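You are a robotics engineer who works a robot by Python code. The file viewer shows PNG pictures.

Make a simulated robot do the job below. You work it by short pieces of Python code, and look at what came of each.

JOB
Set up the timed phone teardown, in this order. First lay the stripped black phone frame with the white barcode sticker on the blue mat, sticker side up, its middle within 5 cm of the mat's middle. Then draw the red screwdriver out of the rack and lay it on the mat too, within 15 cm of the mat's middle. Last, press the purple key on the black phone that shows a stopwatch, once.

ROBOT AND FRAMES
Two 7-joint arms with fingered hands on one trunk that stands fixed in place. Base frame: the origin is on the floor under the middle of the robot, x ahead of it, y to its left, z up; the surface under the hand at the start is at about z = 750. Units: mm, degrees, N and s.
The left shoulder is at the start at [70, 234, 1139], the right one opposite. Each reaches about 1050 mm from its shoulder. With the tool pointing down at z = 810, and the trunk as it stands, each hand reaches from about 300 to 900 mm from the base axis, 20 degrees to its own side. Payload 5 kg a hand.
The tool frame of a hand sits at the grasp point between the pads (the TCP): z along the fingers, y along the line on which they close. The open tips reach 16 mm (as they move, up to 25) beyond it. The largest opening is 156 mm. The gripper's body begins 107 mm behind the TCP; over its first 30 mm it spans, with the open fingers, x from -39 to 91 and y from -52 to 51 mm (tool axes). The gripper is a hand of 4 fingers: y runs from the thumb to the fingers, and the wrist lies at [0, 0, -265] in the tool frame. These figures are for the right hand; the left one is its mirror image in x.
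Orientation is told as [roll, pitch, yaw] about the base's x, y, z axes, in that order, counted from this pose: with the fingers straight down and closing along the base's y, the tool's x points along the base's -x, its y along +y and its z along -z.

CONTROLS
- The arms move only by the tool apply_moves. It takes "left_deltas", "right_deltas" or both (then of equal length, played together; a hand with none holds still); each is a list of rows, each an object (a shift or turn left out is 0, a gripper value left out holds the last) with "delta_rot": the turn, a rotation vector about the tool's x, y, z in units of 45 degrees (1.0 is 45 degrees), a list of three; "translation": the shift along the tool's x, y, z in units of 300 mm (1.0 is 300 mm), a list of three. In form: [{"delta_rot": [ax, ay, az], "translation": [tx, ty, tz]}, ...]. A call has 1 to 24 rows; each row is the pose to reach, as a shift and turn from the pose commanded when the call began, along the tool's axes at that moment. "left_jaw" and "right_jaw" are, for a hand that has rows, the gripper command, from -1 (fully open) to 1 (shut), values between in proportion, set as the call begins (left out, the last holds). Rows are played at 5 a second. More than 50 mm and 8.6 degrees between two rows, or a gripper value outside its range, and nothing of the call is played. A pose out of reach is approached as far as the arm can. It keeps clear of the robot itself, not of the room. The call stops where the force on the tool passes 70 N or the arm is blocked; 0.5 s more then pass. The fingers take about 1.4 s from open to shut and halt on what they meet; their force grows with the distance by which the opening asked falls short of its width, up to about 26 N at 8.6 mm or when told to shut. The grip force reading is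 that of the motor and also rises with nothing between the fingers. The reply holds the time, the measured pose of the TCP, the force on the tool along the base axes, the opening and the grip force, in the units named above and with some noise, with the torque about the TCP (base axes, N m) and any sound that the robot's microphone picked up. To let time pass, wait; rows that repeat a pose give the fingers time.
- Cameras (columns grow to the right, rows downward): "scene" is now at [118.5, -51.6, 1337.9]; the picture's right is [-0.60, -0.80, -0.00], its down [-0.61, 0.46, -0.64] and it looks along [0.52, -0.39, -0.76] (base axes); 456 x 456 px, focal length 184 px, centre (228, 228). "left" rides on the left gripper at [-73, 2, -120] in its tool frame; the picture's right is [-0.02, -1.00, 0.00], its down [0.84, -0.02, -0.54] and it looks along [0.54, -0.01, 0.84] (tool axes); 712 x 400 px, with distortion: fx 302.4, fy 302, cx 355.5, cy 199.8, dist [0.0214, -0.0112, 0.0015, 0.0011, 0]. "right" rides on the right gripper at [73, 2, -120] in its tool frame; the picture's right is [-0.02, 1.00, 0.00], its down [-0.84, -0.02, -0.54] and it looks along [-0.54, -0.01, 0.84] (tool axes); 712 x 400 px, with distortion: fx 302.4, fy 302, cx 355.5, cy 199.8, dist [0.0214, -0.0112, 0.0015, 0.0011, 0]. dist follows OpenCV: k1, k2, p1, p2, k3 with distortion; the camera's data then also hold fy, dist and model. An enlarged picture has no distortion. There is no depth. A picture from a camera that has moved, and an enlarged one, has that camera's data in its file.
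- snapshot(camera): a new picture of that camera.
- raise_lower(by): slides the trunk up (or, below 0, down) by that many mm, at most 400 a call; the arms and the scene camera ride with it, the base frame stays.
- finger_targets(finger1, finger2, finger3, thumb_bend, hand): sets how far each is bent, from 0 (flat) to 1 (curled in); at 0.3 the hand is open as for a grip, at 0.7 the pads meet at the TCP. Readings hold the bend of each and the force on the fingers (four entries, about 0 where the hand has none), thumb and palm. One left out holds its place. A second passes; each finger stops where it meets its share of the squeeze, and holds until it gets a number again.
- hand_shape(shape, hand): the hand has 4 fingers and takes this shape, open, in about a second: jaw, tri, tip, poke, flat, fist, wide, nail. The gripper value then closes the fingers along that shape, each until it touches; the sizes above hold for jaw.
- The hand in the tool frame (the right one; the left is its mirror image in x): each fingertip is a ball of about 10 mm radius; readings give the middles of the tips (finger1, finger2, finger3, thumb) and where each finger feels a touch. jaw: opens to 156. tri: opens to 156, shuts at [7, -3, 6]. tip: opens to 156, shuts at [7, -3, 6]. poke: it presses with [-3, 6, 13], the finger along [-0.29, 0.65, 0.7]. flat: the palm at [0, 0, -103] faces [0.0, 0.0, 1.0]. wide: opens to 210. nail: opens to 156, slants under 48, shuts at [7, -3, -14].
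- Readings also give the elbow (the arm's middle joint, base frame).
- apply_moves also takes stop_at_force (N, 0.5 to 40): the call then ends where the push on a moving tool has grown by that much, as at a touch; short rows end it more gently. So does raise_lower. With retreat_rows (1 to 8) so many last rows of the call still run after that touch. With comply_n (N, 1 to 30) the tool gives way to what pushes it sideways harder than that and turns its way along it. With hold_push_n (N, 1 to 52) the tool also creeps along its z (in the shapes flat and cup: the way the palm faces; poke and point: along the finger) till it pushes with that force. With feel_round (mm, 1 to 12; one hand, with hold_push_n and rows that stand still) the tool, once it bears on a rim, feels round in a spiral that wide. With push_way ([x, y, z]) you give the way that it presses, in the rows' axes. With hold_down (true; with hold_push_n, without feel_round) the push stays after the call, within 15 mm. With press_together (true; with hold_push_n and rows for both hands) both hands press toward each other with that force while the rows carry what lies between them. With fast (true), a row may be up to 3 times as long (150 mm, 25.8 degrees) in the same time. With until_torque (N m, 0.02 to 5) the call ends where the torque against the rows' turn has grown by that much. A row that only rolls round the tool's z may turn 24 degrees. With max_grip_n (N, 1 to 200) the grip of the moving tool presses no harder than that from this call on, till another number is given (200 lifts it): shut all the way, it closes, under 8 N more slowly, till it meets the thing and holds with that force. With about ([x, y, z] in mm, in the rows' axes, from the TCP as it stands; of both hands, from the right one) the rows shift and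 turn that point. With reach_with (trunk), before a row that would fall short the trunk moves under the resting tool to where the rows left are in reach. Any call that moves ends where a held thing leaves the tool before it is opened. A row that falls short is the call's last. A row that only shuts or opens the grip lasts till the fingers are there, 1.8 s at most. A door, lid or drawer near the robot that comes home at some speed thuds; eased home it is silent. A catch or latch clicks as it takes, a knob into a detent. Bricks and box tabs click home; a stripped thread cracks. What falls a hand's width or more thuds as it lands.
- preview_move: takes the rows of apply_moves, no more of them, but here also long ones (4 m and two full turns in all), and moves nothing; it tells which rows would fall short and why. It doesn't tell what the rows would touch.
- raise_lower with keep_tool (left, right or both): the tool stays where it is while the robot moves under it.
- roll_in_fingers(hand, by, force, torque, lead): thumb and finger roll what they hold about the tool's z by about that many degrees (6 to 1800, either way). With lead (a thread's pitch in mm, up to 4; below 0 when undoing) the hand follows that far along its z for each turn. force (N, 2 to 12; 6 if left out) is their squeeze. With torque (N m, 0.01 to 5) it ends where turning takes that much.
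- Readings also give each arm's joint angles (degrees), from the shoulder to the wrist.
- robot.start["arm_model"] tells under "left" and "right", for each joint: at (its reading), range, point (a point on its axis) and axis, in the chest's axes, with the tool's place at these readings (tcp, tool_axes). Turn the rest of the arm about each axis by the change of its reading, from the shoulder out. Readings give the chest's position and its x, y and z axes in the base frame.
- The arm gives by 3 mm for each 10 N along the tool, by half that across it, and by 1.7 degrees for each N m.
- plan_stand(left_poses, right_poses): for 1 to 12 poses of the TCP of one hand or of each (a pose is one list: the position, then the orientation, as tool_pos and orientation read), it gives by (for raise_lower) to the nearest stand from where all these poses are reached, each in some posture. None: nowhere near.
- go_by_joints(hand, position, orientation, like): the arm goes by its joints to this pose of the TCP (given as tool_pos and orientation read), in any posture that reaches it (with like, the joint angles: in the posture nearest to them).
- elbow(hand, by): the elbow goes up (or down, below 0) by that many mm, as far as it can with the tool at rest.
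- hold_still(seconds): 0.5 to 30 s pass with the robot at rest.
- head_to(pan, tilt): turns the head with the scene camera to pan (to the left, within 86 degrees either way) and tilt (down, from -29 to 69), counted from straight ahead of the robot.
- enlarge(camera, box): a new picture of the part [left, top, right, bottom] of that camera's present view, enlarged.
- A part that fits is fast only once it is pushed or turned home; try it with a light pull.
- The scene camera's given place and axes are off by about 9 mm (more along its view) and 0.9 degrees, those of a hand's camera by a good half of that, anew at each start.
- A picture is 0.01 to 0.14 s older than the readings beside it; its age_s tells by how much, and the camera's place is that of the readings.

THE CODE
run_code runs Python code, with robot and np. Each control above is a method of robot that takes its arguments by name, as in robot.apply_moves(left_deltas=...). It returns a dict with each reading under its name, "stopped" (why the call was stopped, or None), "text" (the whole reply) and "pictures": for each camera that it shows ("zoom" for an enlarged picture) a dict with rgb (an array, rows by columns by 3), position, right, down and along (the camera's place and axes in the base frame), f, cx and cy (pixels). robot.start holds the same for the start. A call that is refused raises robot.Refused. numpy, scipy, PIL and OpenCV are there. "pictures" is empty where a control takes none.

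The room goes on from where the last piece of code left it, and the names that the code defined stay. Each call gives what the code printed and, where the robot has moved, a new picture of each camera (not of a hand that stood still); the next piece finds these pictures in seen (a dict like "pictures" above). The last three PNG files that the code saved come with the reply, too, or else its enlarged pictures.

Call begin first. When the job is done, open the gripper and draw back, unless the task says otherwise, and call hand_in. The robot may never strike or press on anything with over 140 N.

Request:
begin()

```text
The code runs in /workdir/runs/start0.
time: 0.0
left_tool_pos: [624.3, -31.4, 1032.4]
left_orientation: [-0.1, 0.0, -0.1]
left_contact_force: [-0.1, -0.1, 0.0]
left_moment: [0.0, -0.04, 0.01]
left_grip_width: 155.6
left_gripper_force: 0.1
left_shape: jaw
left_bend: [0.3, 0.3, 0.3, 0.3]
left_finger forces: [0.1, 0.0, 0.1, 0.0, 0.0, 0.0]
left_fingertips: [[-22.2, 88.6, 5.9], [21.5, 88.0, 5.7], [22.0, -87.7, 6.0], [-21.9, -87.5, 6.0]]
left_joint angles: [93.8, 18.3, -74.0, 71.5, -92.0, 107.4, -36.6]
left_elbow: [412.0, 315.1, 1169.0]
right_tool_pos: [529.4, -552.9, 952.5]
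right_orientation: [0.0, 0.0, -0.1]
right_contact_force: [0.3, -0.7, -1.1]
right_moment: [0.01, -0.01, -0.03]
right_grip_width: 155.8
right_gripper_force: 0.1
right_shape: jaw
right_bend: [0.3, 0.3, 0.3, 0.3]
right_finger forces: [0.0, 0.1, 0.1, 0.0, 0.1, 0.0]
right_fingertips: [[21.6, 86.9, 6.3], [-21.8, 86.5, 6.0], [-22.4, -87.2, 6.0], [21.9, -87.0, 6.3]]
right_joint angles: [-1.6, 107.2, -3.4, 88.3, -72.6, 85.7, 87.4]
right_elbow: [107.7, -567.7, 1243.7]
trunk travel left (down, up): [-525.0, 415.0]
chest position: [0.4, -1.5, 1139.9]
chest axes: [[1.0, 0.0, -0.0002], [0.0, 1.0, 0.0002], [0.0002, -0.0002, 1.0]]
head pan, tilt: [-36.9, 49.9]
at 0 s; pictures: scene, right, left
```

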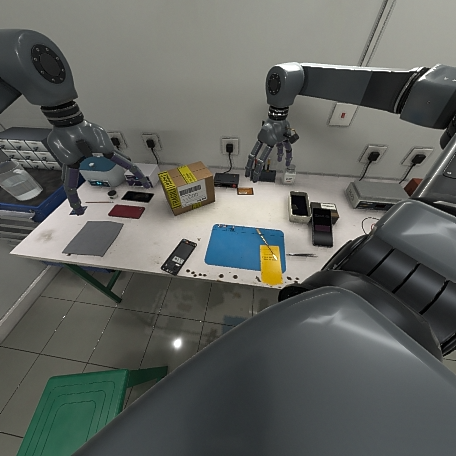

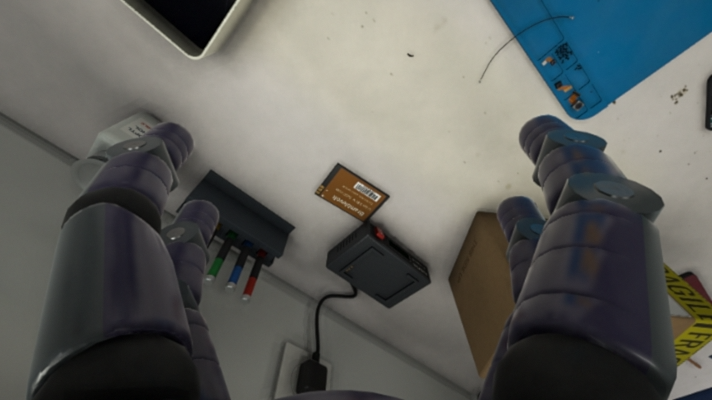

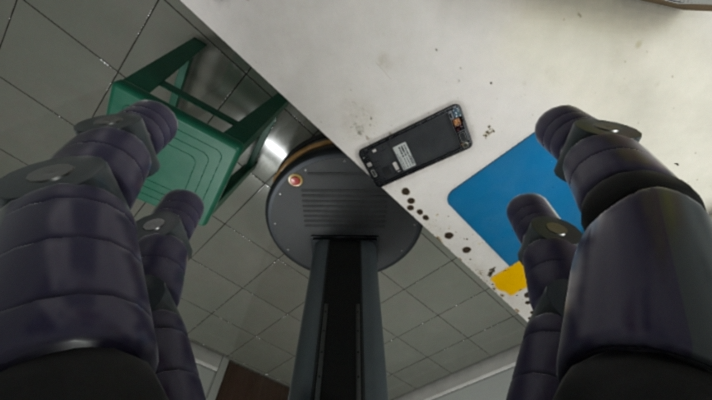

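```python
print(robot.start.keys())
for k,v in robot.start['pictures'].items():
    print(k,{a:b for a,b in v.items() if a!='rgb'})
print(robot.start['arm_model'])
r=robot.enlarge(camera='scene',box=[150,200,300,310])
r2=robot.enlarge(camera='scene',box=[240,130,390,280])
r3=robot.enlarge(camera='scene',box=[60,140,210,290])
print(r['text'])
```

```text
dict_keys(['stopped', 'text', 'time', 'left_tool_pos', 'left_orientation', 'left_contact_force', 'left_moment', 'left_grip_width', 'left_gripper_force', 'left_shape', 'left_bend', 'left_finger forces', 'left_fingertips', 'left_joint angles', 'left_elbow', 'right_tool_pos', 'right_orientation', 'right_contact_force', 'right_moment', 'right_grip_width', 'right_gripper_force', 'right_shape', 'right_bend', 'right_finger forces', 'right_fingertips', 'right_joint angles', 'right_elbow', 'trunk travel left (down, up)', 'chest position', 'chest axes', 'head pan, tilt', 'pictures', 'arm_model'])
scene {'position': array([ 118.5,  -51.6, 1337.9]), 'right': array([-6.008e-01, -7.994e-01, -1.000e-04]), 'down': array([-0.6112,  0.4595, -0.6444]), 'along': array([ 0.5152, -0.3871, -0.7647]), 'f': 183.9, 'cx': 228.0, 'cy': 228.0, 'age_s': 0.052}
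right {'position': array([ 454.8, -549. , 1074.2]), 'right': array([ 2.310e-02,  9.997e-01, -5.000e-04]), 'down': array([ 0.8381, -0.0192,  0.545 ]), 'along': array([ 0.5449, -0.013 , -0.8384]), 'f': 302.4, 'cx': 355.5, 'cy': 199.8, 'fy': 302.0, 'dist': array([ 0.0214, -0.0112,  0.0015,  0.0011,  0.    ]), 'model': 'radial', 'age_s': 0.054}
left {'position': array([ 697.9,  -30.1, 1151.4]), 'right': array([ 0.0255, -0.9997, -0.0018]), 'down': array([-0.8383, -0.0223,  0.5447]), 'along': array([-0.5446, -0.0124, -0.8386]), 'f': 302.4, 'cx': 355.5, 'cy': 199.8, 'fy': 302.0, 'dist': array([ 0.0214, -0.0112,  0.0015,  0.0011,  0.    ]), 'model': 'radial', 'age_s': 0.029}
{'left': {'at': [93.83, 18.25, -74.03, 71.49, -92.01, 107.43, -36.56], 'range': [[-66.0, 170.0], [-23.0, 147.0], [-147.0, 147.0], [2.0, 144.0], [-164.0, 164.0], [-115.0, 115.0], [-172.0, 172.0]], 'point': [[69.8, 157.2, 0.1], [69.8, 233.8, 0.0], [169.7, 266.9, 6.7], [412.0, 313.9, 32.0], [515.4, 229.6, 71.5], [624.2, -31.1, 157.6], [624.2, -31.1, 102.6]], 'axis': [[0.0, -1.0, 0.0002], [-0.0669, 0.0002, 0.9978], [-0.9476, -0.3132, -0.0634], [0.1503, -0.2616, -0.9534], [-0.5682, 0.7663, -0.2998], [0.8033, 0.5956, 0.0], [-0.0002, 0.0003, 1.0]], 'slides': [False, False, False, False, False, False, False], 'tcp': [624.3, -31.1, -107.0], 'tool_axes': [[-1.0, 0.0001, -0.0002], [0.0001, 1.0, -0.0003], [0.0002, -0.0003, -1.0]]}, 'right': {'at': [-1.59, 107.19, -3.37, 88.3, -72.62, 85.69, 87.38], 'range': [[-66.0, 170.0], [-23.0, 147.0], [-147.0, 147.0], [2.0, 144.0], [-164.0, 164.0], [-115.0, 115.0], [-172.0, 172.0]], 'point': [[69.8, -156.7, 0.1], [69.8, -233.3, 0.1], [70.7, -334.0, 31.3], [105.4, -569.6, 101.3], [239.4, -607.1, 101.0], [528.8, -552.5, 79.4], [528.8, -552.5, 24.4]], 'axis': [[0.0, -1.0, 0.0002], [-0.9996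, 0.0, 0.0276], [0.0081, -0.9553, 0.2957], [0.0851, 0.2953, 0.9516], [0.9961, -0.0458, -0.0749], [0.0459, 0.9989, -0.0001], [0.0003, -0.0001, -1.0]], 'slides': [False, False, False, False, False, False, False], 'tcp': [528.8, -552.5, -185.2], 'tool_axes': [[-1.0, 0.0001, -0.0003], [0.0001, 1.0, -0.0001], [0.0003, -0.0001, -1.0]]}}
3.04 times; it has an f, cx and cy of its own
at 0 s; pictures: 002_zoom.png, 003_zoom.png, 004_zoom.png
```

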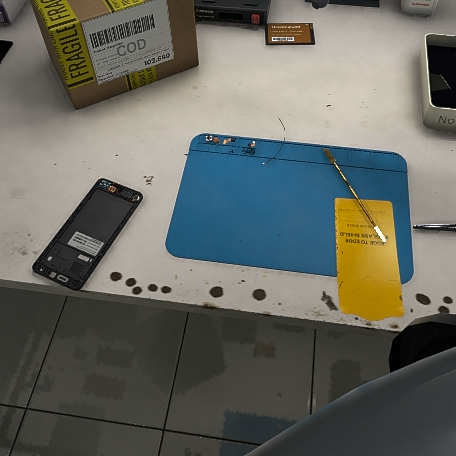

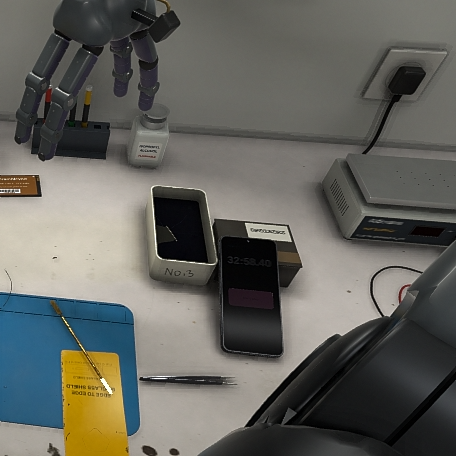

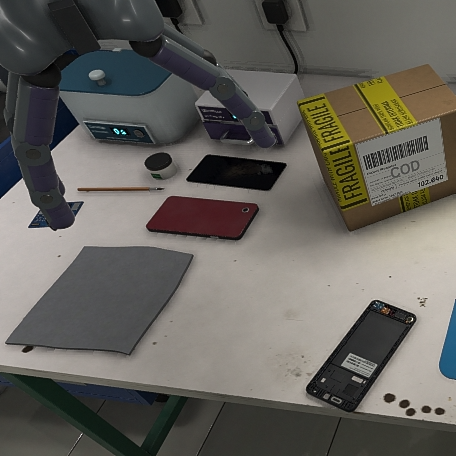

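```python
import cv2
from PIL import Image
from scipy.spatial.transform import Rotation as Rot
np.set_printoptions(precision=1,suppress=True,linewidth=150)
def ray(p,u,v):
    f=p['f'];fy=p.get('fy',f)
    if p.get('dist') is not None:
        K=np.array([[f,0,p['cx']],[0,fy,p['cy']],[0,0,1.]])
        x,y=cv2.undistortPoints(np.array([[[u,v]]],float),K,np.array(p['dist'],float))[0,0]
    else:
        x,y=(u-p['cx'])/f,(v-p['cy'])/fy
    d=np.array(p['along'])+x*np.array(p['right'])+y*np.array(p['down'])
    return np.array(p['position'],float),d/np.linalg.norm(d)
def onz(p,u,v,z=750):
    o,d=ray(p,u,v); return o+d*(z-o[2])/d[2]
def proj(p,P):
    d=np.array(P,float)-p['position']
    c=np.array([d@p['right'],d@p['down'],d@p['along']])
    f=p['f'];fy=p.get('fy',f)
    if p.get('dist') is not None:
        K=np.array([[f,0,p['cx']],[0,fy,p['cy']],[0,0,1.]])
        return cv2.projectPoints(c.reshape(1,3),np.zeros(3),np.zeros(3),K,np.array(p['dist'],float))[0][0,0]
    return np.array([p['cx']+f*c[0]/c[2],p['cy']+fy*c[1]/c[2]])
def tri(*obs):
    A=np.zeros((3,3));b=np.zeros(3);rs=[]
    for p,u,v in obs:
        o,d=ray(p,u,v);M=np.eye(3)-np.outer(d,d);A+=M;b+=M@o;rs.append((o,M))
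    X=np.linalg.solve(A,b)
    return X,[round(float(np.linalg.norm(M@(X-o))),1) for o,M in rs]
S0=robot.start['pictures']
Z1=r['pictures']['zoom'];Z2=r2['pictures']['zoom'];Z3=r3['pictures']['zoom']
print({a:b for a,b in Z1.items() if a!='rgb'})
for n,pts in dict(mat=[(193,132),(408,152),(414,286),(163,254)],frame=[(101,177),(145,194),(78,292),(31,271)]).items():
    print(n,[onz(Z1,*q) for q in pts])
print('frame L',[onz(S0['left'],*q) for q in [(458,102),(473,146),(379,187),(357,152)]])
print('mat L',onz(S0['left'],445,196))
print('mat R',onz(S0['right'],579,122))
print('rack R',[onz(S0['right'],*q) for q in [(212,170),(295,227)]])
print('phone',[onz(Z2,*q) for q in [(221,352),(283,357)]])
rl=robot.enlarge(camera='left',box=[340,70,500,210])
rr=robot.enlarge(camera='right',box=[160,160,320,320])
rs=robot.enlarge(camera='scene',box=[285,185,361,261])
```

```text
{'position': array([ 118.5,  -51.6, 1337.9]), 'right': array([-0.6, -0.8, -0. ]), 'down': array([-0.6,  0.5, -0.6]), 'along': array([ 0.5, -0.4, -0.8]), 'f': 559.0, 'cx': 237.1, 'cy': 145.9, 'age_s': 0.052}
mat [array([ 572.2, -315. ,  750. ]), array([ 366. , -528.8,  750. ]), array([ 227.6, -384.8,  750. ]), array([ 433.6, -178.7,  750. ])]
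frame [array([ 579.3, -174.2,  750. ]), array([ 521.1, -206.3,  750. ]), array([450.2, -76.5, 750. ]), array([506.6, -44.8, 750. ])]
frame L [array([ 593. , -165.5,  750. ]), array([ 532.5, -199.6,  750. ]), array([461.7, -71.6, 750. ]), array([519.2, -36.1, 750. ])]
mat L [ 448.1 -175.8  750. ]
mat R [ 569.9 -309.4  750. ]
rack R [array([ 618.8, -725. ,  750. ]), array([ 707.7, -637.2,  750. ])]
phone [array([ 245.9, -556.9,  750. ]), array([ 194.2, -613.1,  750. ])]
at 0 s; pictures: 005_zoom.png, 006_zoom.png, 007_zoom.png
```

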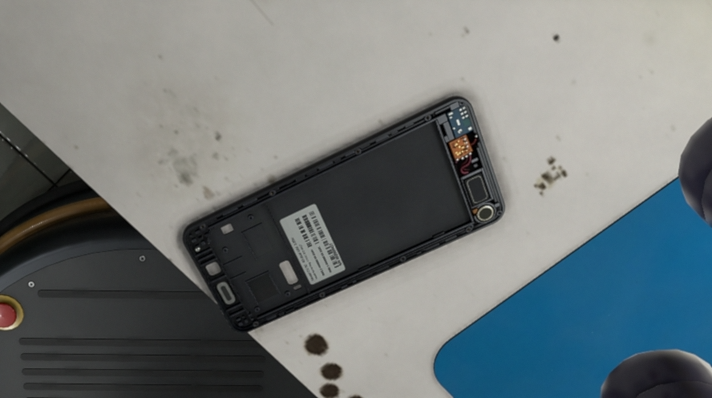

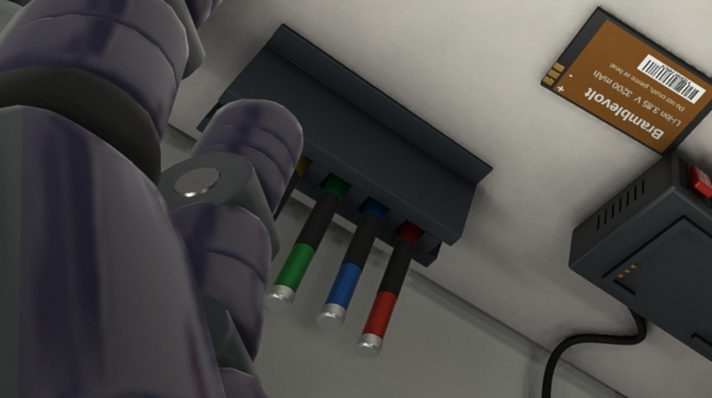

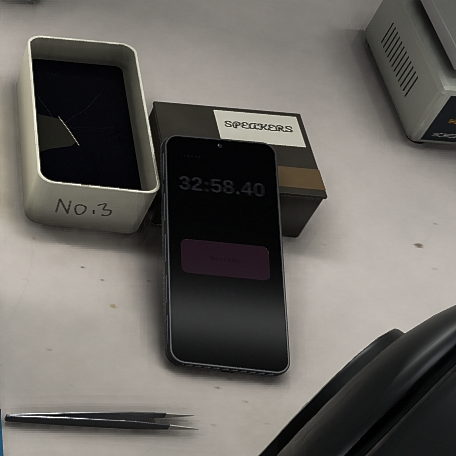

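```python
R0=np.diag([-1.,1.,-1.])
def Rof(o): return Rot.from_euler('xyz',o,degrees=True).as_matrix()@R0
def eul(R): return Rot.from_matrix(R@R0.T).as_euler('xyz',degrees=True)
ST={'r':robot.start}
def upd(r):
    ST['r']=r; return r
def pose(h):
    r=ST['r']; return np.array(r[h+'_tool_pos'],float),Rof(r[h+'_orientation'])
def rows_to(h,P,R=None,step=40,astep=7.5,nmin=1,frm=None):
    p0,Rc=pose(h) if frm is None else frm
    if R is None: R=Rc
    R=np.array(R,float)
    if R.shape==(3,): R=Rof(R)
    t=Rc.T@(np.array(P,float)-p0); w=Rot.from_matrix(Rc.T@R).as_rotvec(degrees=True)
    n=max(nmin,int(np.ceil(np.linalg.norm(t)/step)),int(np.ceil(np.linalg.norm(w)/astep)))
    return [dict(translation=list(map(float,t*(i/n)/300)),delta_rot=list(map(float,w*(i/n)/45))) for i in range(1,n+1)]
def show(r,h):
    print('t',r['time'],'stop',r['stopped'],'| pos',r[h+'_tool_pos'],'ori',r[h+'_orientation'],'F',r[h+'_contact_force'],'M',r[h+'_moment'],'w',r[h+'_grip_width'],'gF',r[h+'_gripper_force'],'ff',r[h+'_finger forces'])
    print('   joints',r[h+'_joint angles'],'elbow',r[h+'_elbow'],'chest',r['chest position'])
    for l in r['text'].split('\n'):
        if not l.startswith(('left_','right_','time','trunk travel','chest','head pan','at ')): print('   >',l)
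def move(h,P,R=None,step=40,astep=7.5,nmin=1,jaw=None,hold=0,**kw):
    if R is None: R=pose(h)[1]
    while True:
        rows=rows_to(h,P,R,step,astep,nmin)
        last=len(rows)+hold<=24
        rows=(rows+[rows[-1]]*hold) if last else rows[:20]
        a={h+'_deltas':rows}
        if jaw is not None: a[h+'_jaw']=jaw
        r=upd(robot.apply_moves(**a,**kw)); show(r,h)
        if last or r['stopped']: return r
def prev(h,P,R=None,**k):
    rows=rows_to(h,P,R,**k)
    if len(rows)>24: rows=rows_to(h,P,R,step=1e9,astep=1e9,nmin=24)
    r=robot.preview_move(**{h+'_deltas':rows}); print(r['text']); return r
prev('left',[526,-118,900],[0,0,-61])
prev('right',[526,-118,900],[0,0,-61])
```

```text
every row is in reach
left fingertips at the last pose, as now bent (base frame): [[614.0, -94.0, 894.0], [593.0, -56.0, 894.0], [439.0, -141.0, 893.0], [460.0, -180.0, 893.0]]
right hand would fall short: row 10, 11 (row 10: joint 2, 7 at its end (1 is at the shoulder); short by 32.0 mm and 4.0 degrees; another posture of the arm reaches the last pose; with reach_with the robot looks for a place from which the rows are in reach)
right fingertips at the last pose, as now bent (base frame): [[590.0, -56.0, 895.0], [612.0, -95.0, 895.0], [460.0, -179.0, 895.0], [438.0, -141.0, 895.0]]
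at 0 s; pictures: scene
```

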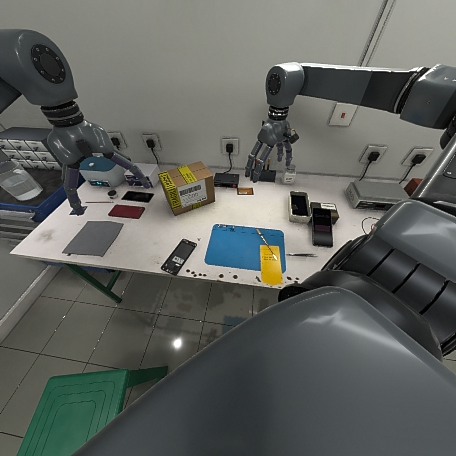

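```python
r=move('left',[526,-118,880],[0,0,-61])
```

```text
t 2.3 stop None | pos [528.0, -117.2, 878.1] ori [0.4, 0.3, -61.1] F [-0.7, -0.3, -0.4] M [0.04, -0.01, 0.01] w 155.6 gF 0.1 ff [0.0, 0.1, 0.0, 0.0, 0.1, 0.0]
   joints [84.7, 14.5, -83.8, 85.4, -95.8, 94.6, -80.8] elbow [417.1, 289.5, 1111.4] chest [0.6, -0.3, 1143.5]
   > left joints allow a turn about the tool's z of: [90.0, -260.0]
at 2 s; pictures: scene, left
```

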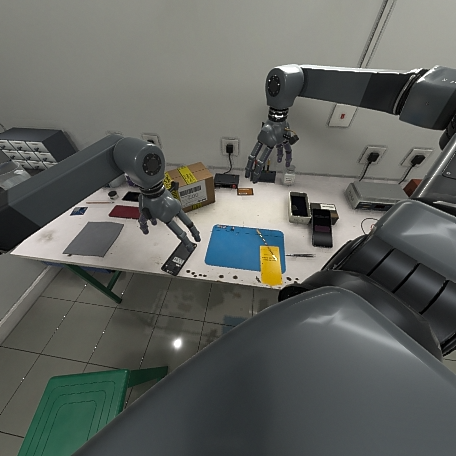

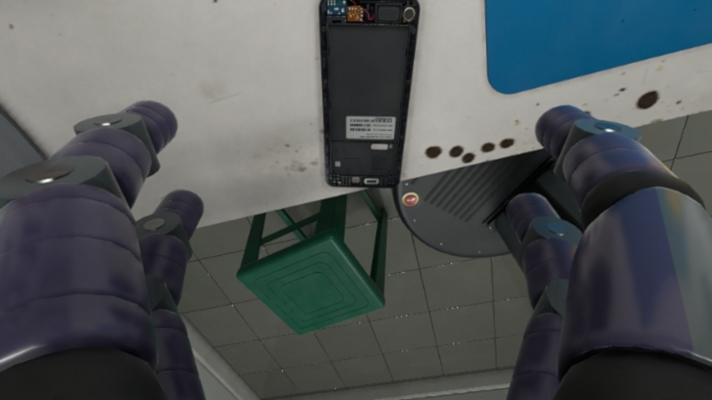

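```python
LA=seen['left']
za=robot.enlarge(camera='left',box=[190,0,546,200])['pictures']['zoom']
r=move('left',[526+60*np.cos(np.radians(-61))-70*np.cos(np.radians(29)),-118+60*np.sin(np.radians(-61))-70*np.sin(np.radians(29)),880],[0,0,-61])
LB=robot.snapshot(camera='left')['pictures']['left']
print(proj(LB,[526,-118,755]))
c=proj(LB,[526,-118,755])
zb=robot.enlarge(camera='left',box=[int(c[0]-178),int(c[1]-110),int(c[0]+178),int(c[1]+90)])['pictures']['zoom']
```

```text
t 3.5 stop None | pos [494.0, -205.1, 884.2] ori [-0.3, 0.0, -60.9] F [-0.2, 0.1, 0.3] M [-0.06, 0.01, 0.0] w 155.6 gF 0.0 ff [0.1, 0.0, 0.0, 0.0, 0.1, 0.1]
   joints [85.3, 1.8, -84.1, 77.5, -95.6, 94.5, -75.6] elbow [419.5, 212.8, 1117.0] chest [0.9, -0.1, 1142.2]
   > left joints allow a turn about the tool's z of: [90.0, -250.0]
[276.8 173.2]
at 4 s; pictures: scene, left, 013_zoom.png, 016_zoom.png
```

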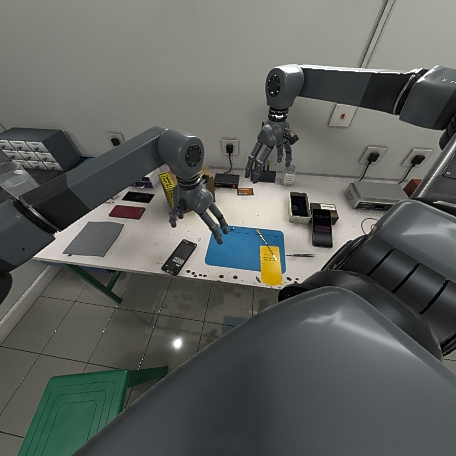

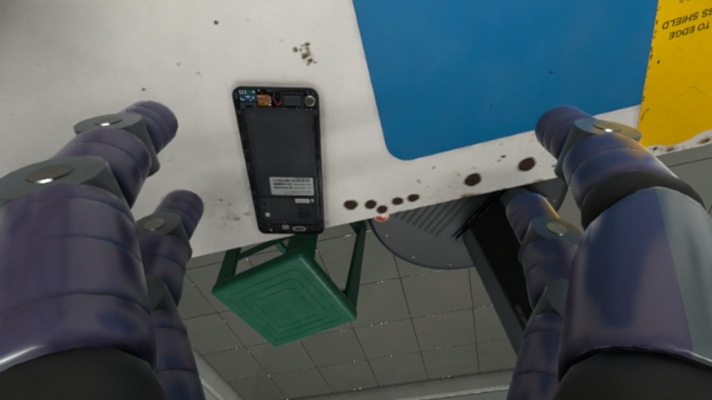

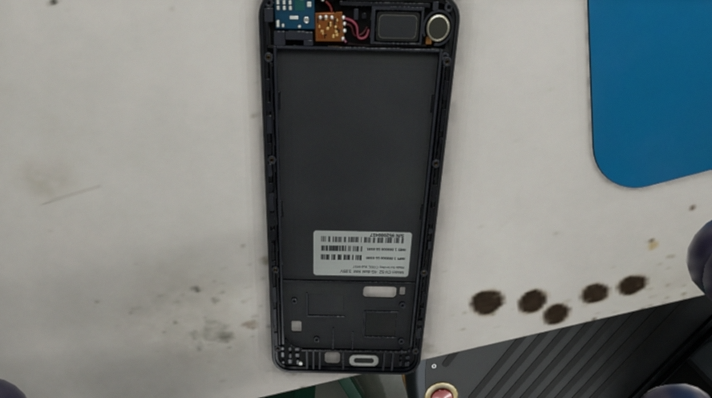

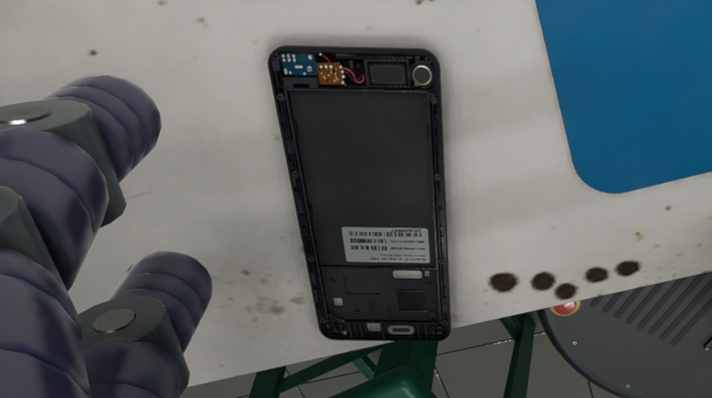

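```python
pairs=dict(stain1=((487,301),(503,282)),stain2=((532,300),(542,281)),stain4=((595,292),(597,274)),stain5=((632,284),(628,268)),
 coin=((438,27),(422,75)),stickTL=((314,231),(342,227)),stickTR=((411,233),(428,228)),stickBL=((313,275),(345,263)),stickBR=((408,277),(430,264)),
 screwL=((269,57),(280,95)),screwR=((446,59),(433,97)),home=((364,360),(401,330)))
for n,(a,b) in pairs.items(): print(n,*tri((za,*a),(zb,*b)))
L0=rl['pictures']['zoom']
print('coin3',*tri((za,438,27),(zb,422,75),(L0,485,213)))
print('home3',*tri((za,364,360),(zb,401,330),(L0,226,293)))
print('stain3',*tri((za,487,301),(zb,503,282),(L0,316,344)))
for z in (750,757):
    print(z,[onz(zb,*q,z) for q in [(270,60),(318,325),(439,65),(450,325),(355,47),(385,340)]])
```

```text
stain1 [ 447.1 -117.9  748.7] [0.1, 0.1]
stain2 [ 430.3 -128.7  749.1] [0.2, 0.2]
stain4 [ 407.7 -145.6  747.5] [0.3, 0.3]
stain5 [ 396.5 -156.7  748. ] [0.2, 0.2]
coin [ 528.4 -192.4  752.9] [0.0, 0.0]
stickTL [ 530.  -106.3  748.4] [0.2, 0.2]
stickTR [ 493.8 -126.   747.1] [0.2, 0.2]
stickBL [521.3 -90.1 751.6] [0.1, 0.1]
stickBR [ 484.5 -109.7  749.8] [0.0, 0.0]
screwL [ 575.7 -154.5  751.9] [0.4, 0.4]
screwR [ 520.2 -186.   751.5] [0.2, 0.2]
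home [479.5 -65.  751. ] [0.1, 0.1]
coin3 [ 528.7 -191.4  743.5] [2.2, 1.7, 2.2]
home3 [479.5 -62.2 745.3] [1.9, 1.5, 3.1]
stain3 [ 445.9 -115.2  741. ] [2.4, 1.7, 3.4]
750 [array([ 584.5, -165.6,  750. ]), array([519. , -45.1, 750. ]), array([ 524.1, -198.8,  750. ]), array([458.3, -80.5, 750. ]), array([ 556.6, -187.9,  750. ]), array([484. , -53.6, 750. ])]
757 [array([ 583.1, -168.4,  757. ]), array([519.4, -51.3, 757. ]), array([ 524.3, -200.7,  757. ]), array([460.3, -85.7, 757. ]), array([ 555.9, -190.2,  757. ]), array([485.3, -59.5, 757. ])]
at 4 s; pictures: none, as the robot has not moved
```

```python
FC=np.array([521.,-124.])
r=move('left',[*FC,830],[0,0,-61.3],jaw=1-2*92/156,hold=3)
print(r['left_fingertips'],r['left_bend'])
zc=robot.enlarge(camera='left',box=[178,0,534,200])['pictures']['zoom']
zs=robot.enlarge(camera='scene',box=[140,205,216,281])['pictures']['zoom']
```

```text
t 5.2 stop None | pos [518.4, -124.5, 826.8] ori [0.0, 0.0, -61.0] F [0.5, -1.0, 0.1] M [-0.01, 0.01, 0.0] w 90.8 gF 0.0 ff [0.1, 0.0, 0.1, 0.0, 0.1, 0.0]
   joints [81.7, 14.1, -87.0, 85.5, -98.1, 90.2, -79.9] elbow [413.7, 287.6, 1095.1] chest [-0.0, -1.0, 1142.7]
   > left joints allow a turn about the tool's z of: [90.0, -250.0]
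[[-22.0, 51.8, 6.8], [21.7, 52.5, 7.2], [22.3, -51.5, 6.5], [-22.9, -57.5, 7.0]] [0.48, 0.48, 0.48, 0.46]
at 5 s; pictures: scene, left, 019_zoom.png, 020_zoom.png
```

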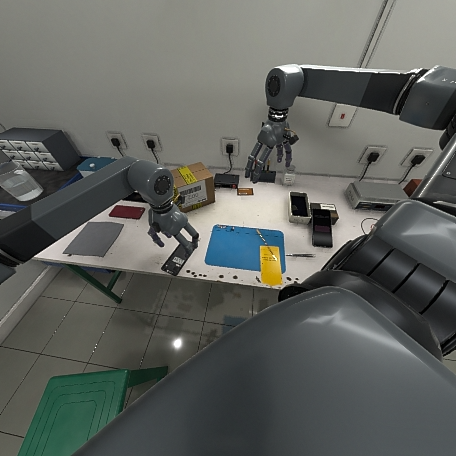

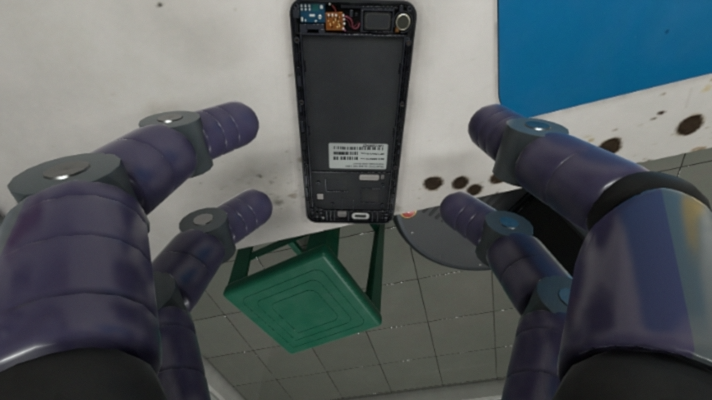

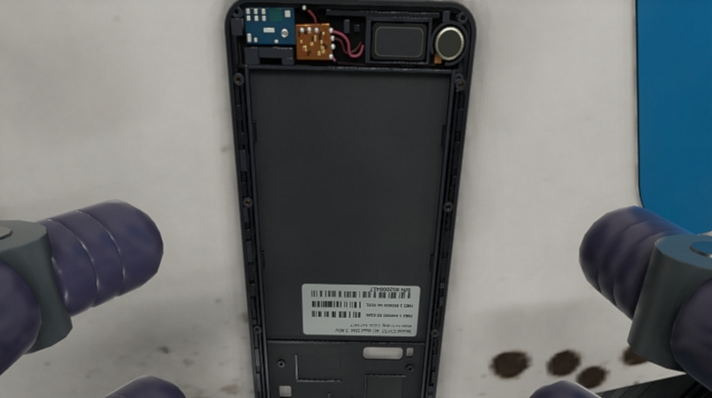

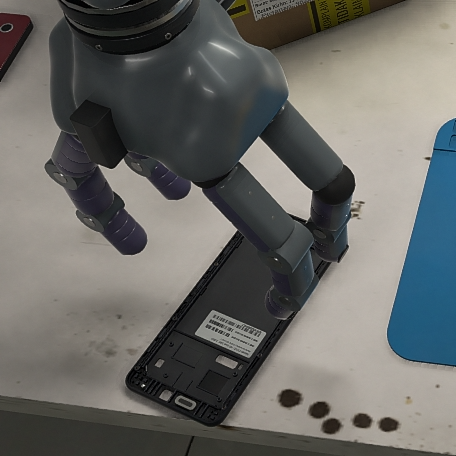

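```python
for i in range(3):
    r=upd(robot.hold_still(seconds=0.5)); print(r['left_tool_pos'],r['left_orientation'],r['left_fingertips'])
LC=robot.snapshot(camera='left')['pictures']['left']
for n,q in dict(coin=((450,43),(422,75),(438,27)),screwL=((238,80),(280,95),(269,57)),screwR=((460,84),(433,97),(446,59)),stain=((509,364),(503,282),(487,301))).items():
    print(n,*tri((zc,*q[0]),(zb,*q[1]),(za,*q[2])))
E=[onz(LC,*q,753) for q in [(291,20),(306,210),(417,20),(394,212),(354,0),(350,222)]]
print(E); print('lat mid',np.mean(E[:4],0),'ends mid',np.mean(E[4:],0))
r=move('left',[*FC,785],[0,0,-61.3],step=20,hold=2)
```

```text
[518.4, -124.5, 826.9] [0.0, 0.0, -61.0] [[-22.3, 55.3, 6.7], [22.6, 55.3, 6.2], [22.3, -54.9, 7.2], [-22.7, -54.9, 6.0]]
[518.4, -124.6, 826.8] [0.0, 0.0, -61.0] [[-22.3, 55.3, 6.7], [22.6, 55.3, 6.2], [22.3, -54.9, 7.2], [-22.7, -54.9, 6.0]]
[518.4, -124.5, 826.8] [0.0, 0.0, -61.0] [[-22.3, 55.3, 6.7], [22.6, 55.3, 6.2], [22.3, -54.9, 7.2], [-22.7, -54.9, 6.0]]
coin [ 528.5 -192.6  753.4] [0.3, 0.1, 0.2]
screwL [ 575.7 -154.5  751.9] [0.0, 0.4, 0.3]
screwR [ 520.1 -186.1  751.7] [0.2, 0.3, 0.2]
stain [ 447.1 -117.9  748.2] [0.5, 0.2, 0.4]
[array([ 582.2, -162.4,  753. ]), array([520.3, -50.7, 753. ]), array([ 522.4, -197.4,  753. ]), array([459.8, -84. , 753. ]), array([ 556.9, -187.8,  753. ]), array([484.7, -57.9, 753. ])]
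lat mid [ 521.2 -123.6  753. ] ends mid [ 520.8 -122.9  753. ]
t 7.7 stop None | pos [522.4, -123.8, 785.4] ori [0.2, 0.1, -61.5] F [0.0, 0.3, -0.2] M [0.02, 0.0, 0.0] w 91.4 gF 0.1 ff [0.0, 0.1, 0.1, 0.0, 0.1, 0.0]
   joints [79.2, 13.7, -89.3, 83.8, -100.3, 87.0, -81.2] elbow [413.1, 285.5, 1081.2] chest [0.1, -0.9, 1142.7]
   > left joints allow a turn about the tool's z of: [90.0, -270.0]
at 8 s; pictures: scene, left
```

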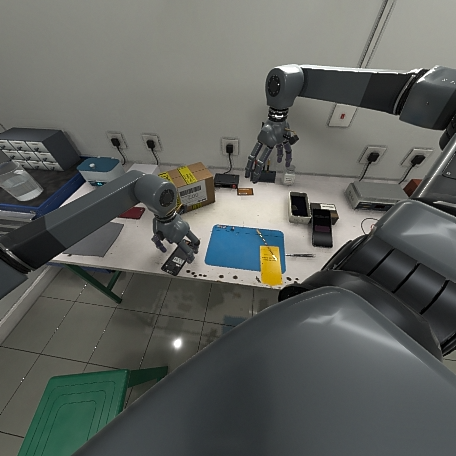

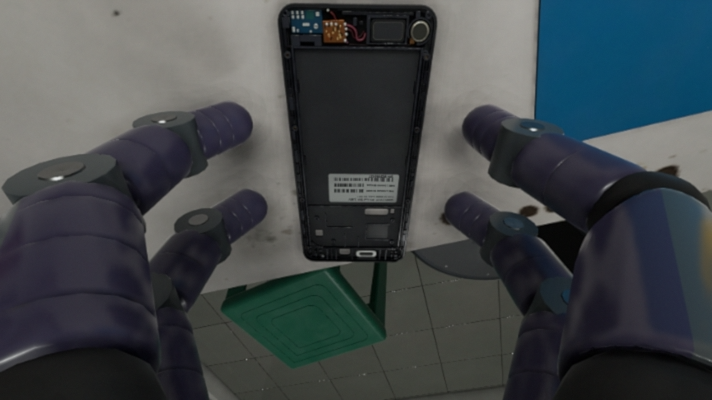

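```python
r=move('left',[521,-123.5,758],[0,0,-61.3],step=3,stop_at_force=3)
print(r['text'])
```

```text
t 9.9 stop stopped in row 9 (left hand): the force on the tool changed by as much as was asked; the commanded pose now lies on the row's line, as far along as the tool got | pos [520.5, -124.6, 768.0] ori [0.2, 0.1, -61.5] F [-0.1, 0.4, 0.1] M [0.03, 0.01, -0.02] w 91.8 gF 0.1 ff [0.0, 0.1, 0.6, 0.0, 0.1, 0.0]
   joints [78.1, 13.5, -90.2, 83.3, -101.2, 85.6, -81.3] elbow [412.9, 282.8, 1070.1] chest [-0.0, -0.9, 1142.7]
   > left joints allow a turn about the tool's z of: [90.0, -260.0]
   > stopped in row 9 (left hand): the force on the tool changed by as much as was asked; the commanded pose now lies on the row's line, as far along as the tool got
time: 9.9
left_tool_pos: [520.5, -124.6, 768.0]
left_orientation: [0.2, 0.1, -61.5]
left_contact_force: [-0.1, 0.4, 0.1]
left_moment: [0.03, 0.01, -0.02]
left_grip_width: 91.8
left_gripper_force: 0.1
left_shape: jaw
left_bend: [0.46, 0.47, 0.47, 0.47]
left_finger forces: [0.0, 0.1, 0.6, 0.0, 0.1, 0.0]
left_fingertips: [[-22.2, 55.9, 7.3], [22.6, 55.3, 6.2], [22.3, -54.9, 7.2], [-22.7, -54.9, 6.0]]
left_touch: [-, -, [22.4, -57.9, 18.5], -]
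left_joint angles: [78.1, 13.5, -90.2, 83.3, -101.2, 85.6, -81.3]
left_elbow: [412.9, 282.8, 1070.1]
right_tool_pos: [528.6, -552.4, 953.8]
right_orientation: [0.0, 0.0, -0.1]
right_contact_force: [-0.4, -0.3, -0.2]
right_moment: [0.03, -0.01, -0.03]
right_grip_width: 155.8
right_gripper_force: 0.0
right_shape: jaw
right_bend: [0.3, 0.3, 0.3, 0.3]
right_finger forces: [0.0, 0.0, 0.0, 0.0, 0.0, 0.0]
right_fingertips: [[21.6, 86.9, 6.3], [-21.8, 86.5, 6.0], [-22.4, -87.2, 6.0], [21.9, -87.0, 6.3]]
right_joint angles: [-1.7, 107.0, -3.5, 88.4, -72.8, 85.4, 87.4]
right_elbow: [107.8, -568.0, 1242.0]
left joints allow a turn about the tool's z of: [90.0, -260.0]
trunk travel left (down, up): [-529.0, 411.0]
chest position: [-0.0, -0.9, 1142.7]
chest axes: [[1.0, 0.0, 0.0], [0.0, 1.0, 0.0002], [0.0, -0.0002, 1.0]]
head pan, tilt: [-36.9, 49.9]
stopped in row 9 (left hand): the force on the tool changed by as much as was asked; the commanded pose now lies on the row's line, as far along as the tool got
at 10 s; pictures: scene, left
```

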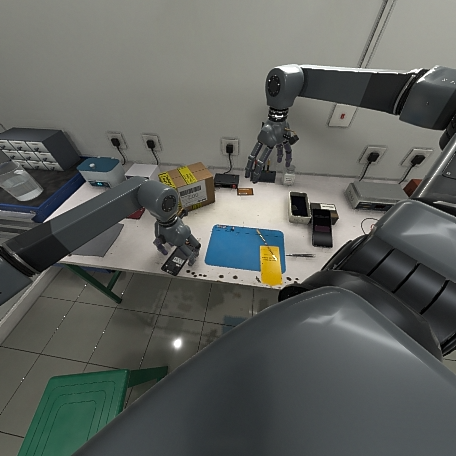

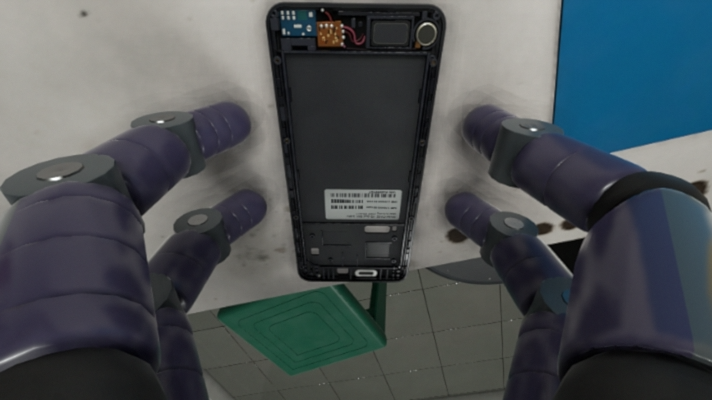

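```python
still=lambda n:[dict(translation=[0,0,0],delta_rot=[0,0,0])]*n
r=upd(robot.apply_moves(left_deltas=still(10),left_jaw=1,max_grip_n=8,hold_push_n=3)); show(r,'left')
print(r['left_fingertips'],r.get('left_touch'))
```

```text
t 13.5 stop None | pos [520.7, -124.2, 770.9] ori [-0.4, -0.3, -61.6] F [0.8, 1.3, 2.0] M [0.03, 0.02, 0.01] w 49.7 gF 7.7 ff [6.3, 6.9, 7.3, 0.1, 4.4, 0.1]
   joints [78.1, 13.8, -89.9, 83.3, -100.9, 85.7, -81.6] elbow [409.3, 287.9, 1069.9] chest [-0.1, -0.8, 1142.7]
   > left joints allow a turn about the tool's z of: [90.0, -260.0]
[[-22.9, 35.2, 6.4], [22.2, 35.2, 5.8], [21.8, -34.6, 5.6], [-22.1, -32.5, 6.2]] [[-20.4, 35.3, 16.8], [23.1, 35.2, 15.7], [21.6, -35.2, 16.8], [-22.8, -34.5, 15.7]]
at 14 s; pictures: scene, left
```

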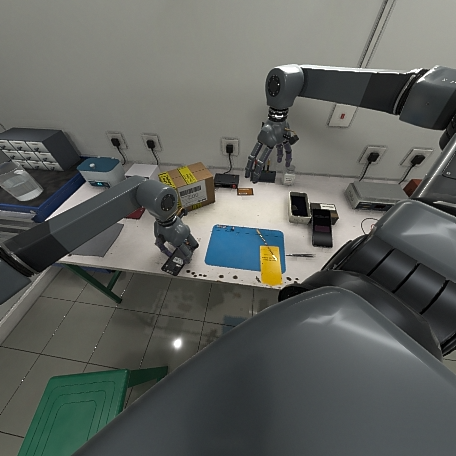

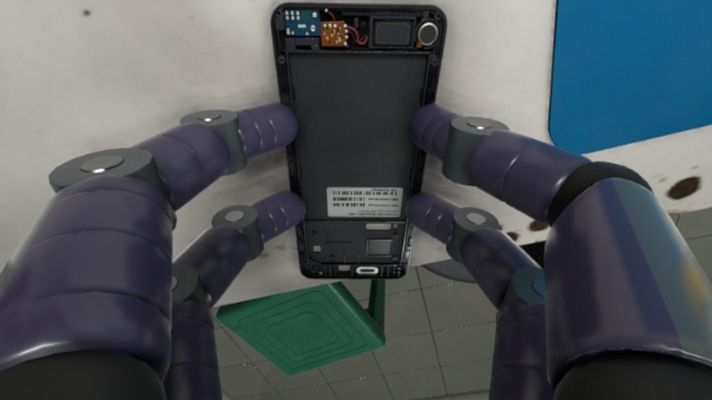

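```python
p,R=pose('left')
r=move('left',p+[0,0,8],R,step=2,hold=3)
print(r['left_fingertips'],r.get('left_touch'))
zs=robot.enlarge(camera='scene',box=[140,215,216,291])['pictures']['zoom']
```

```text
t 15.2 stop None | pos [521.4, -124.6, 778.8] ori [-0.4, -0.3, -61.6] F [0.4, -0.1, 0.2] M [-0.01, -0.02, 0.03] w 49.3 gF 7.3 ff [5.9, 5.9, 6.8, 0.0, 4.7, 0.0]
   joints [78.5, 13.9, -89.6, 83.7, -100.5, 86.2, -81.4] elbow [412.1, 287.3, 1071.8] chest [0.1, -0.9, 1142.7]
   > left joints allow a turn about the tool's z of: [90.0, -260.0]
[[-22.9, 35.2, 6.4], [22.2, 35.2, 5.8], [21.8, -34.6, 5.6], [-22.1, -32.5, 6.2]] [[-21.9, 33.6, 16.0], [23.1, 34.9, 16.2], [21.4, -35.6, 17.0], [-23.7, -35.3, 16.5]]
at 15 s; pictures: scene, left, 033_zoom.png
```

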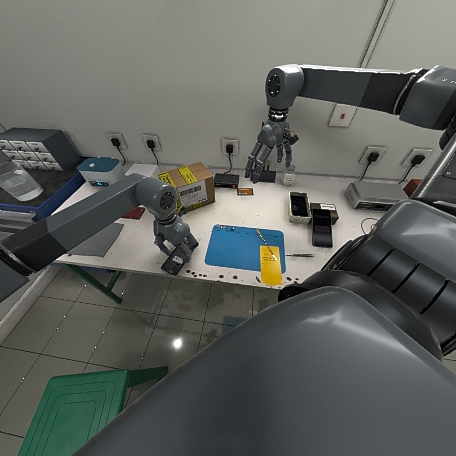

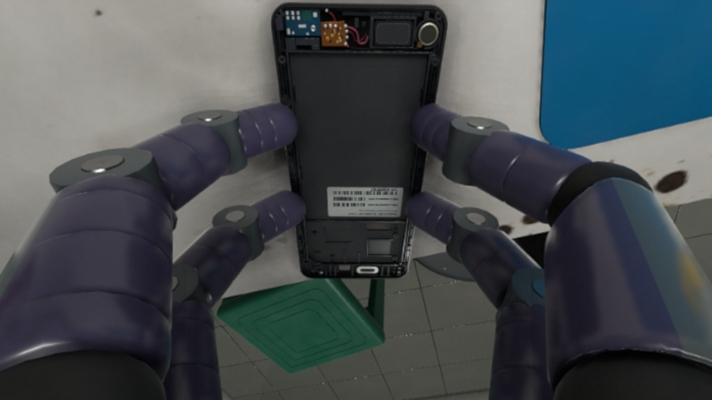

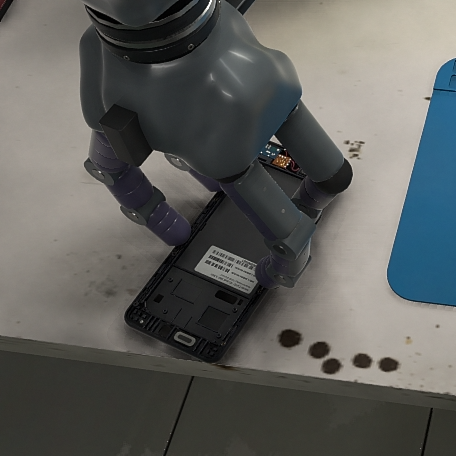

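```python
print('stain scene',onz(Z1,116,276),onz(Z1,166,290),' hand: 447.1 -117.9 / 396.5 -156.7')
le=[onz(LB,*q,752) for q in [(353,2),(384,140)]];fe=[onz(LB,*q,752) for q in [(420,157),(636,105)]]
print(le,fe)
A=(fe[1]-fe[0]);A/=np.linalg.norm(A);print('A',A*100,np.degrees(np.arctan2(A[1],A[0])))
B=(le[0]-le[1]);B/=np.linalg.norm(B);print('B',B*100,np.degrees(np.arctan2(B[1],B[0])))
ang=np.degrees(np.arctan2(A[1],A[0]))
B=np.array([-A[1],A[0],0]); 
ab=lambda P:np.array([np.dot(P[:2],A[:2]),np.dot(P[:2],B[:2])])
print('left edge',[ab(x) for x in le],'front',[ab(x) for x in fe])
print('R cam left edge',[ab(onz(S0['right'],*q,752)) for q in [(492,2),(565,110)]],'R cam?',[ab(onz(S0['right'],*q,752)) for q in [(595,114),(710,35)]])
for n,qs in dict(left=[(189,148),(166,240)],right=[(408,170),(413,270)],back=[(210,134),(395,151)],front=[(180,257),(330,276)],yellow=[(334,198),(392,202),(339,315)],spudger=[(327,151),(385,241)],stains=[(116,276),(166,290)],parts=[(206,138),(235,143),(251,152),(263,163)]).items():
    print(n,[ab(onz(Z1,*q,752)) for q in qs])
print(ab(np.array([447.1,-117.9])),ab(np.array([396.5,-156.7])))
print('yellow hand',[ab(onz(LB,*q,752)) for q in [(657,3),(640,140)]])
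```

```text
stain scene [ 441.9 -120.4  750. ] [ 392.7 -157.1  750. ]  hand: 447.1 -117.9 / 396.5 -156.7
[array([ 531.8, -268.4,  752. ]), array([ 457.2, -194.6,  752. ])] [array([ 419.9, -197.4,  752. ]), array([ 295.7, -324.1,  752. ])]
A [-70.  -71.4   0. ] -134.43783394277557
B [ 71.1 -70.3   0. ] -44.692742326971754
left edge [array([-180.7,  567.6]), array([-181.2,  462.7])] front [array([-153.1,  438. ]), array([ 24.4, 438. ])]
R cam left edge [array([-14.4, 626.6]), array([-153.2,  628.1])] R cam? [array([-180.3,  608.6]), array([-184.4,  501.9])]
left [array([-175.4,  597.9]), array([-176. ,  452.6])]
right [array([118.8, 598.4]), array([115.1, 451. ])]
back [array([-151.1,  626.8]), array([103.4, 629.3])]
front [array([-154.9,  432.4]), array([ 20.3, 430.9])]
yellow [array([ 22.7, 540.5]), array([ 95.5, 543.9]), array([ 31.2, 385.3])]
spudger [array([ 11.7, 617.2]), array([ 84.5, 485.6])]
stains [array([-222.8,  398.8]), array([-162.4,  389.4])]
parts [array([-155.4,  618.8]), array([-114.3,  615. ]), array([-90.6, 602. ]), array([-72.5, 585.1])]
[-228.8  401.8] [-165.7  392.8]
yellow hand [array([ 23.3, 511.8]), array([ 34.6, 403.7])]
at 15 s; pictures: none, as the robot has not moved
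```

```python
def W(a,b,z): return a*A+b*B+np.array([0,0,z])
print(W(-33,533,752))
p,R=pose('left')
r=move('left',[p[0],p[1],790],R,step=4)
r=move('left',W(-40,520,790),[0,0,-44.8],step=14,astep=3,hold=2)
print(r['left_fingertips'],r.get('left_touch'))
zm=robot.enlarge(camera='scene',box=[190,205,300,315])['pictures']['zoom']
```

```text
[ 403.7 -349.6  752. ]
t 16.2 stop None | pos [521.8, -124.4, 788.2] ori [-0.4, -0.4, -61.6] F [0.9, 0.1, 0.7] M [-0.01, 0.0, 0.0] w 49.3 gF 7.2 ff [5.8, 5.9, 6.9, 0.0, 4.7, 0.0]
   joints [79.2, 14.0, -89.0, 84.0, -99.9, 86.9, -81.4] elbow [412.7, 284.9, 1078.0] chest [0.1, -0.9, 1142.7]
   > left joints allow a turn about the tool's z of: [90.0, -270.0]
t 20.4 stop None | pos [400.2, -336.5, 788.5] ori [0.3, 0.1, -44.8] F [0.2, 0.6, 0.0] M [-0.02, 0.01, -0.01] w 49.4 gF 8.1 ff [5.7, 5.7, 6.8, 0.1, 4.7, 0.1]
   joints [77.7, -19.3, -90.5, 63.6, -102.1, 88.3, -51.6] elbow [384.2, 87.2, 1073.7] chest [0.3, -0.9, 1142.7]
   > left joints allow a turn about the tool's z of: [120.0, -220.0]
[[-22.9, 35.2, 6.4], [22.2, 35.2, 5.8], [21.8, -34.6, 5.6], [-22.1, -32.5, 6.2]] [[-20.9, 33.8, 15.9], [22.8, 35.4, 16.4], [20.8, -34.9, 17.9], [-22.8, -34.6, 15.6]]
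at 20 s; pictures: scene, left, 037_zoom.png
```

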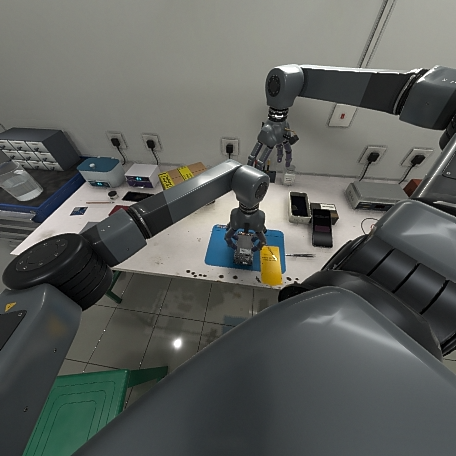

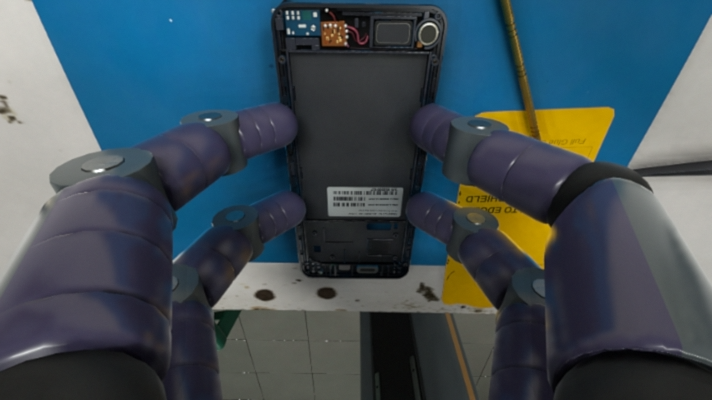

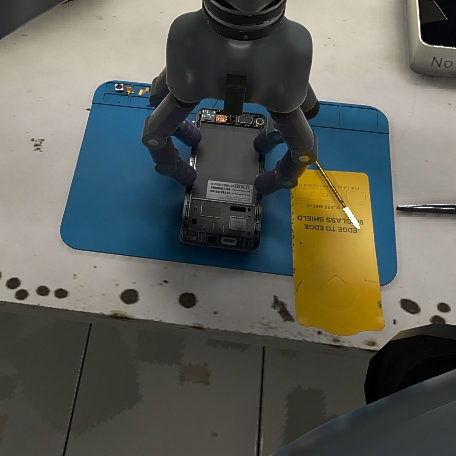

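```python
LD=seen['left']
print('mat L',[ab(onz(LD,*q,752)) for q in [(37,3),(98,135)]],'R',[ab(onz(LD,*q,752)) for q in [(708,8),(630,165)]],'F',[ab(onz(LD,*q,752)) for q in [(260,263),(430,265)]])
r=move('left',W(-40,523,780),[-0.2,-0.2,-44.8],step=4)
r=move('left',W(-40,523,764),[-0.2,-0.2,-44.8],step=1.5,stop_at_force=2.5)
print(r['left_fingertips'],r.get('left_touch'))
```

```text
mat L [array([-181.6,  590.7]), array([-181.2,  529.6])] R [array([112.5, 594.5]), array([116.7, 517.8])] F [array([-107.6,  434.1]), array([ 15.3, 435. ])]
t 21.3 stop None | pos [400.7, -336.8, 779.5] ori [-0.2, 0.0, -44.9] F [0.6, 1.1, 0.2] M [0.03, 0.0, -0.01] w 49.4 gF 7.8 ff [5.8, 5.8, 6.8, 0.0, 4.7, 0.1]
   joints [77.0, -19.1, -90.9, 63.2, -102.3, 87.4, -52.1] elbow [383.1, 88.9, 1071.4] chest [0.1, -1.2, 1142.7]
   > left joints allow a turn about the tool's z of: [120.0, -220.0]
t 23.4 stop stopped in row 8 (left hand): the force on the tool changed by as much as was asked; the commanded pose now lies on the row's line, as far along as the tool got | pos [400.8, -338.8, 773.8] ori [-0.2, -0.4, -44.3] F [0.3, 0.1, 0.0] M [0.0, 0.03, 0.0] w 49.4 gF 7.8 ff [5.9, 5.8, 7.0, 0.0, 4.6, 0.0]
   joints [76.6, -19.2, -91.5, 63.1, -102.7, 86.5, -51.7] elbow [383.0, 87.1, 1066.4] chest [-0.0, -1.0, 1142.7]
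   > left joints allow a turn about the tool's z of: [120.0, -220.0]
   > stopped in row 8 (left hand): the force on the tool changed by as much as was asked; the commanded pose now lies on the row's line, as far along as the tool got
[[-22.9, 35.2, 6.4], [22.2, 35.2, 5.8], [21.8, -34.6, 5.6], [-22.1, -32.5, 6.2]] [[-20.5, 33.7, 16.4], [22.2, 35.6, 17.3], [21.2, -35.0, 18.1], [-23.0, -34.9, 15.9]]
at 24 s; pictures: scene, left
```

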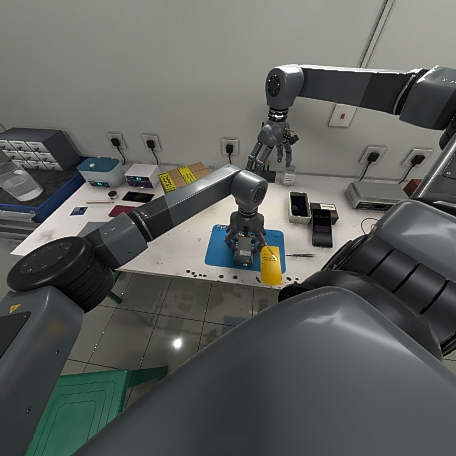

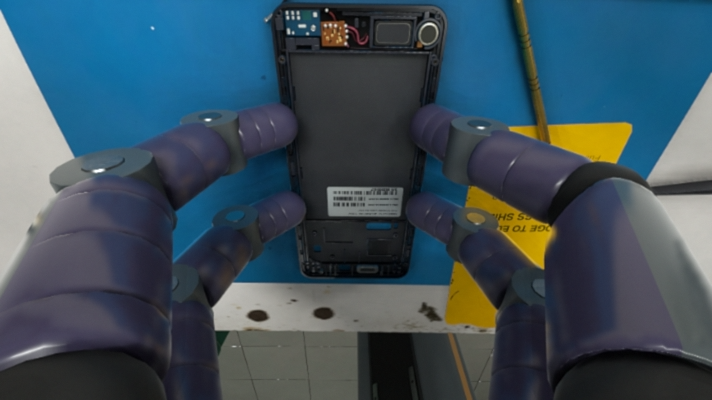

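```python
z=robot.enlarge(camera='left',box=[200,0,378,100])['pictures']['zoom']
zm=robot.enlarge(camera='scene',box=[205,205,281,281])['pictures']['zoom']
print([ab(onz(S0['right'],*q,753)) for q in [(480,82),(515,38),(550,18),(575,17)]])
print([ab(onz(Z1,*q,753)) for q in [(279,118),(284,132),(275,150),(263,163)]])
print(ab(onz(seen['left'],268,18,753)))
```

```text
[array([-63.5, 672.7]), array([-54.1, 628.1]), array([-62.8, 598.1]), array([-78.5, 582.4])]
[array([-58.1, 668.9]), array([-48.9, 643.1]), array([-58.6, 608.9]), array([-72.5, 584.3])]
[-76.7 589.7]
at 24 s; pictures: 042_zoom.png, 043_zoom.png
```

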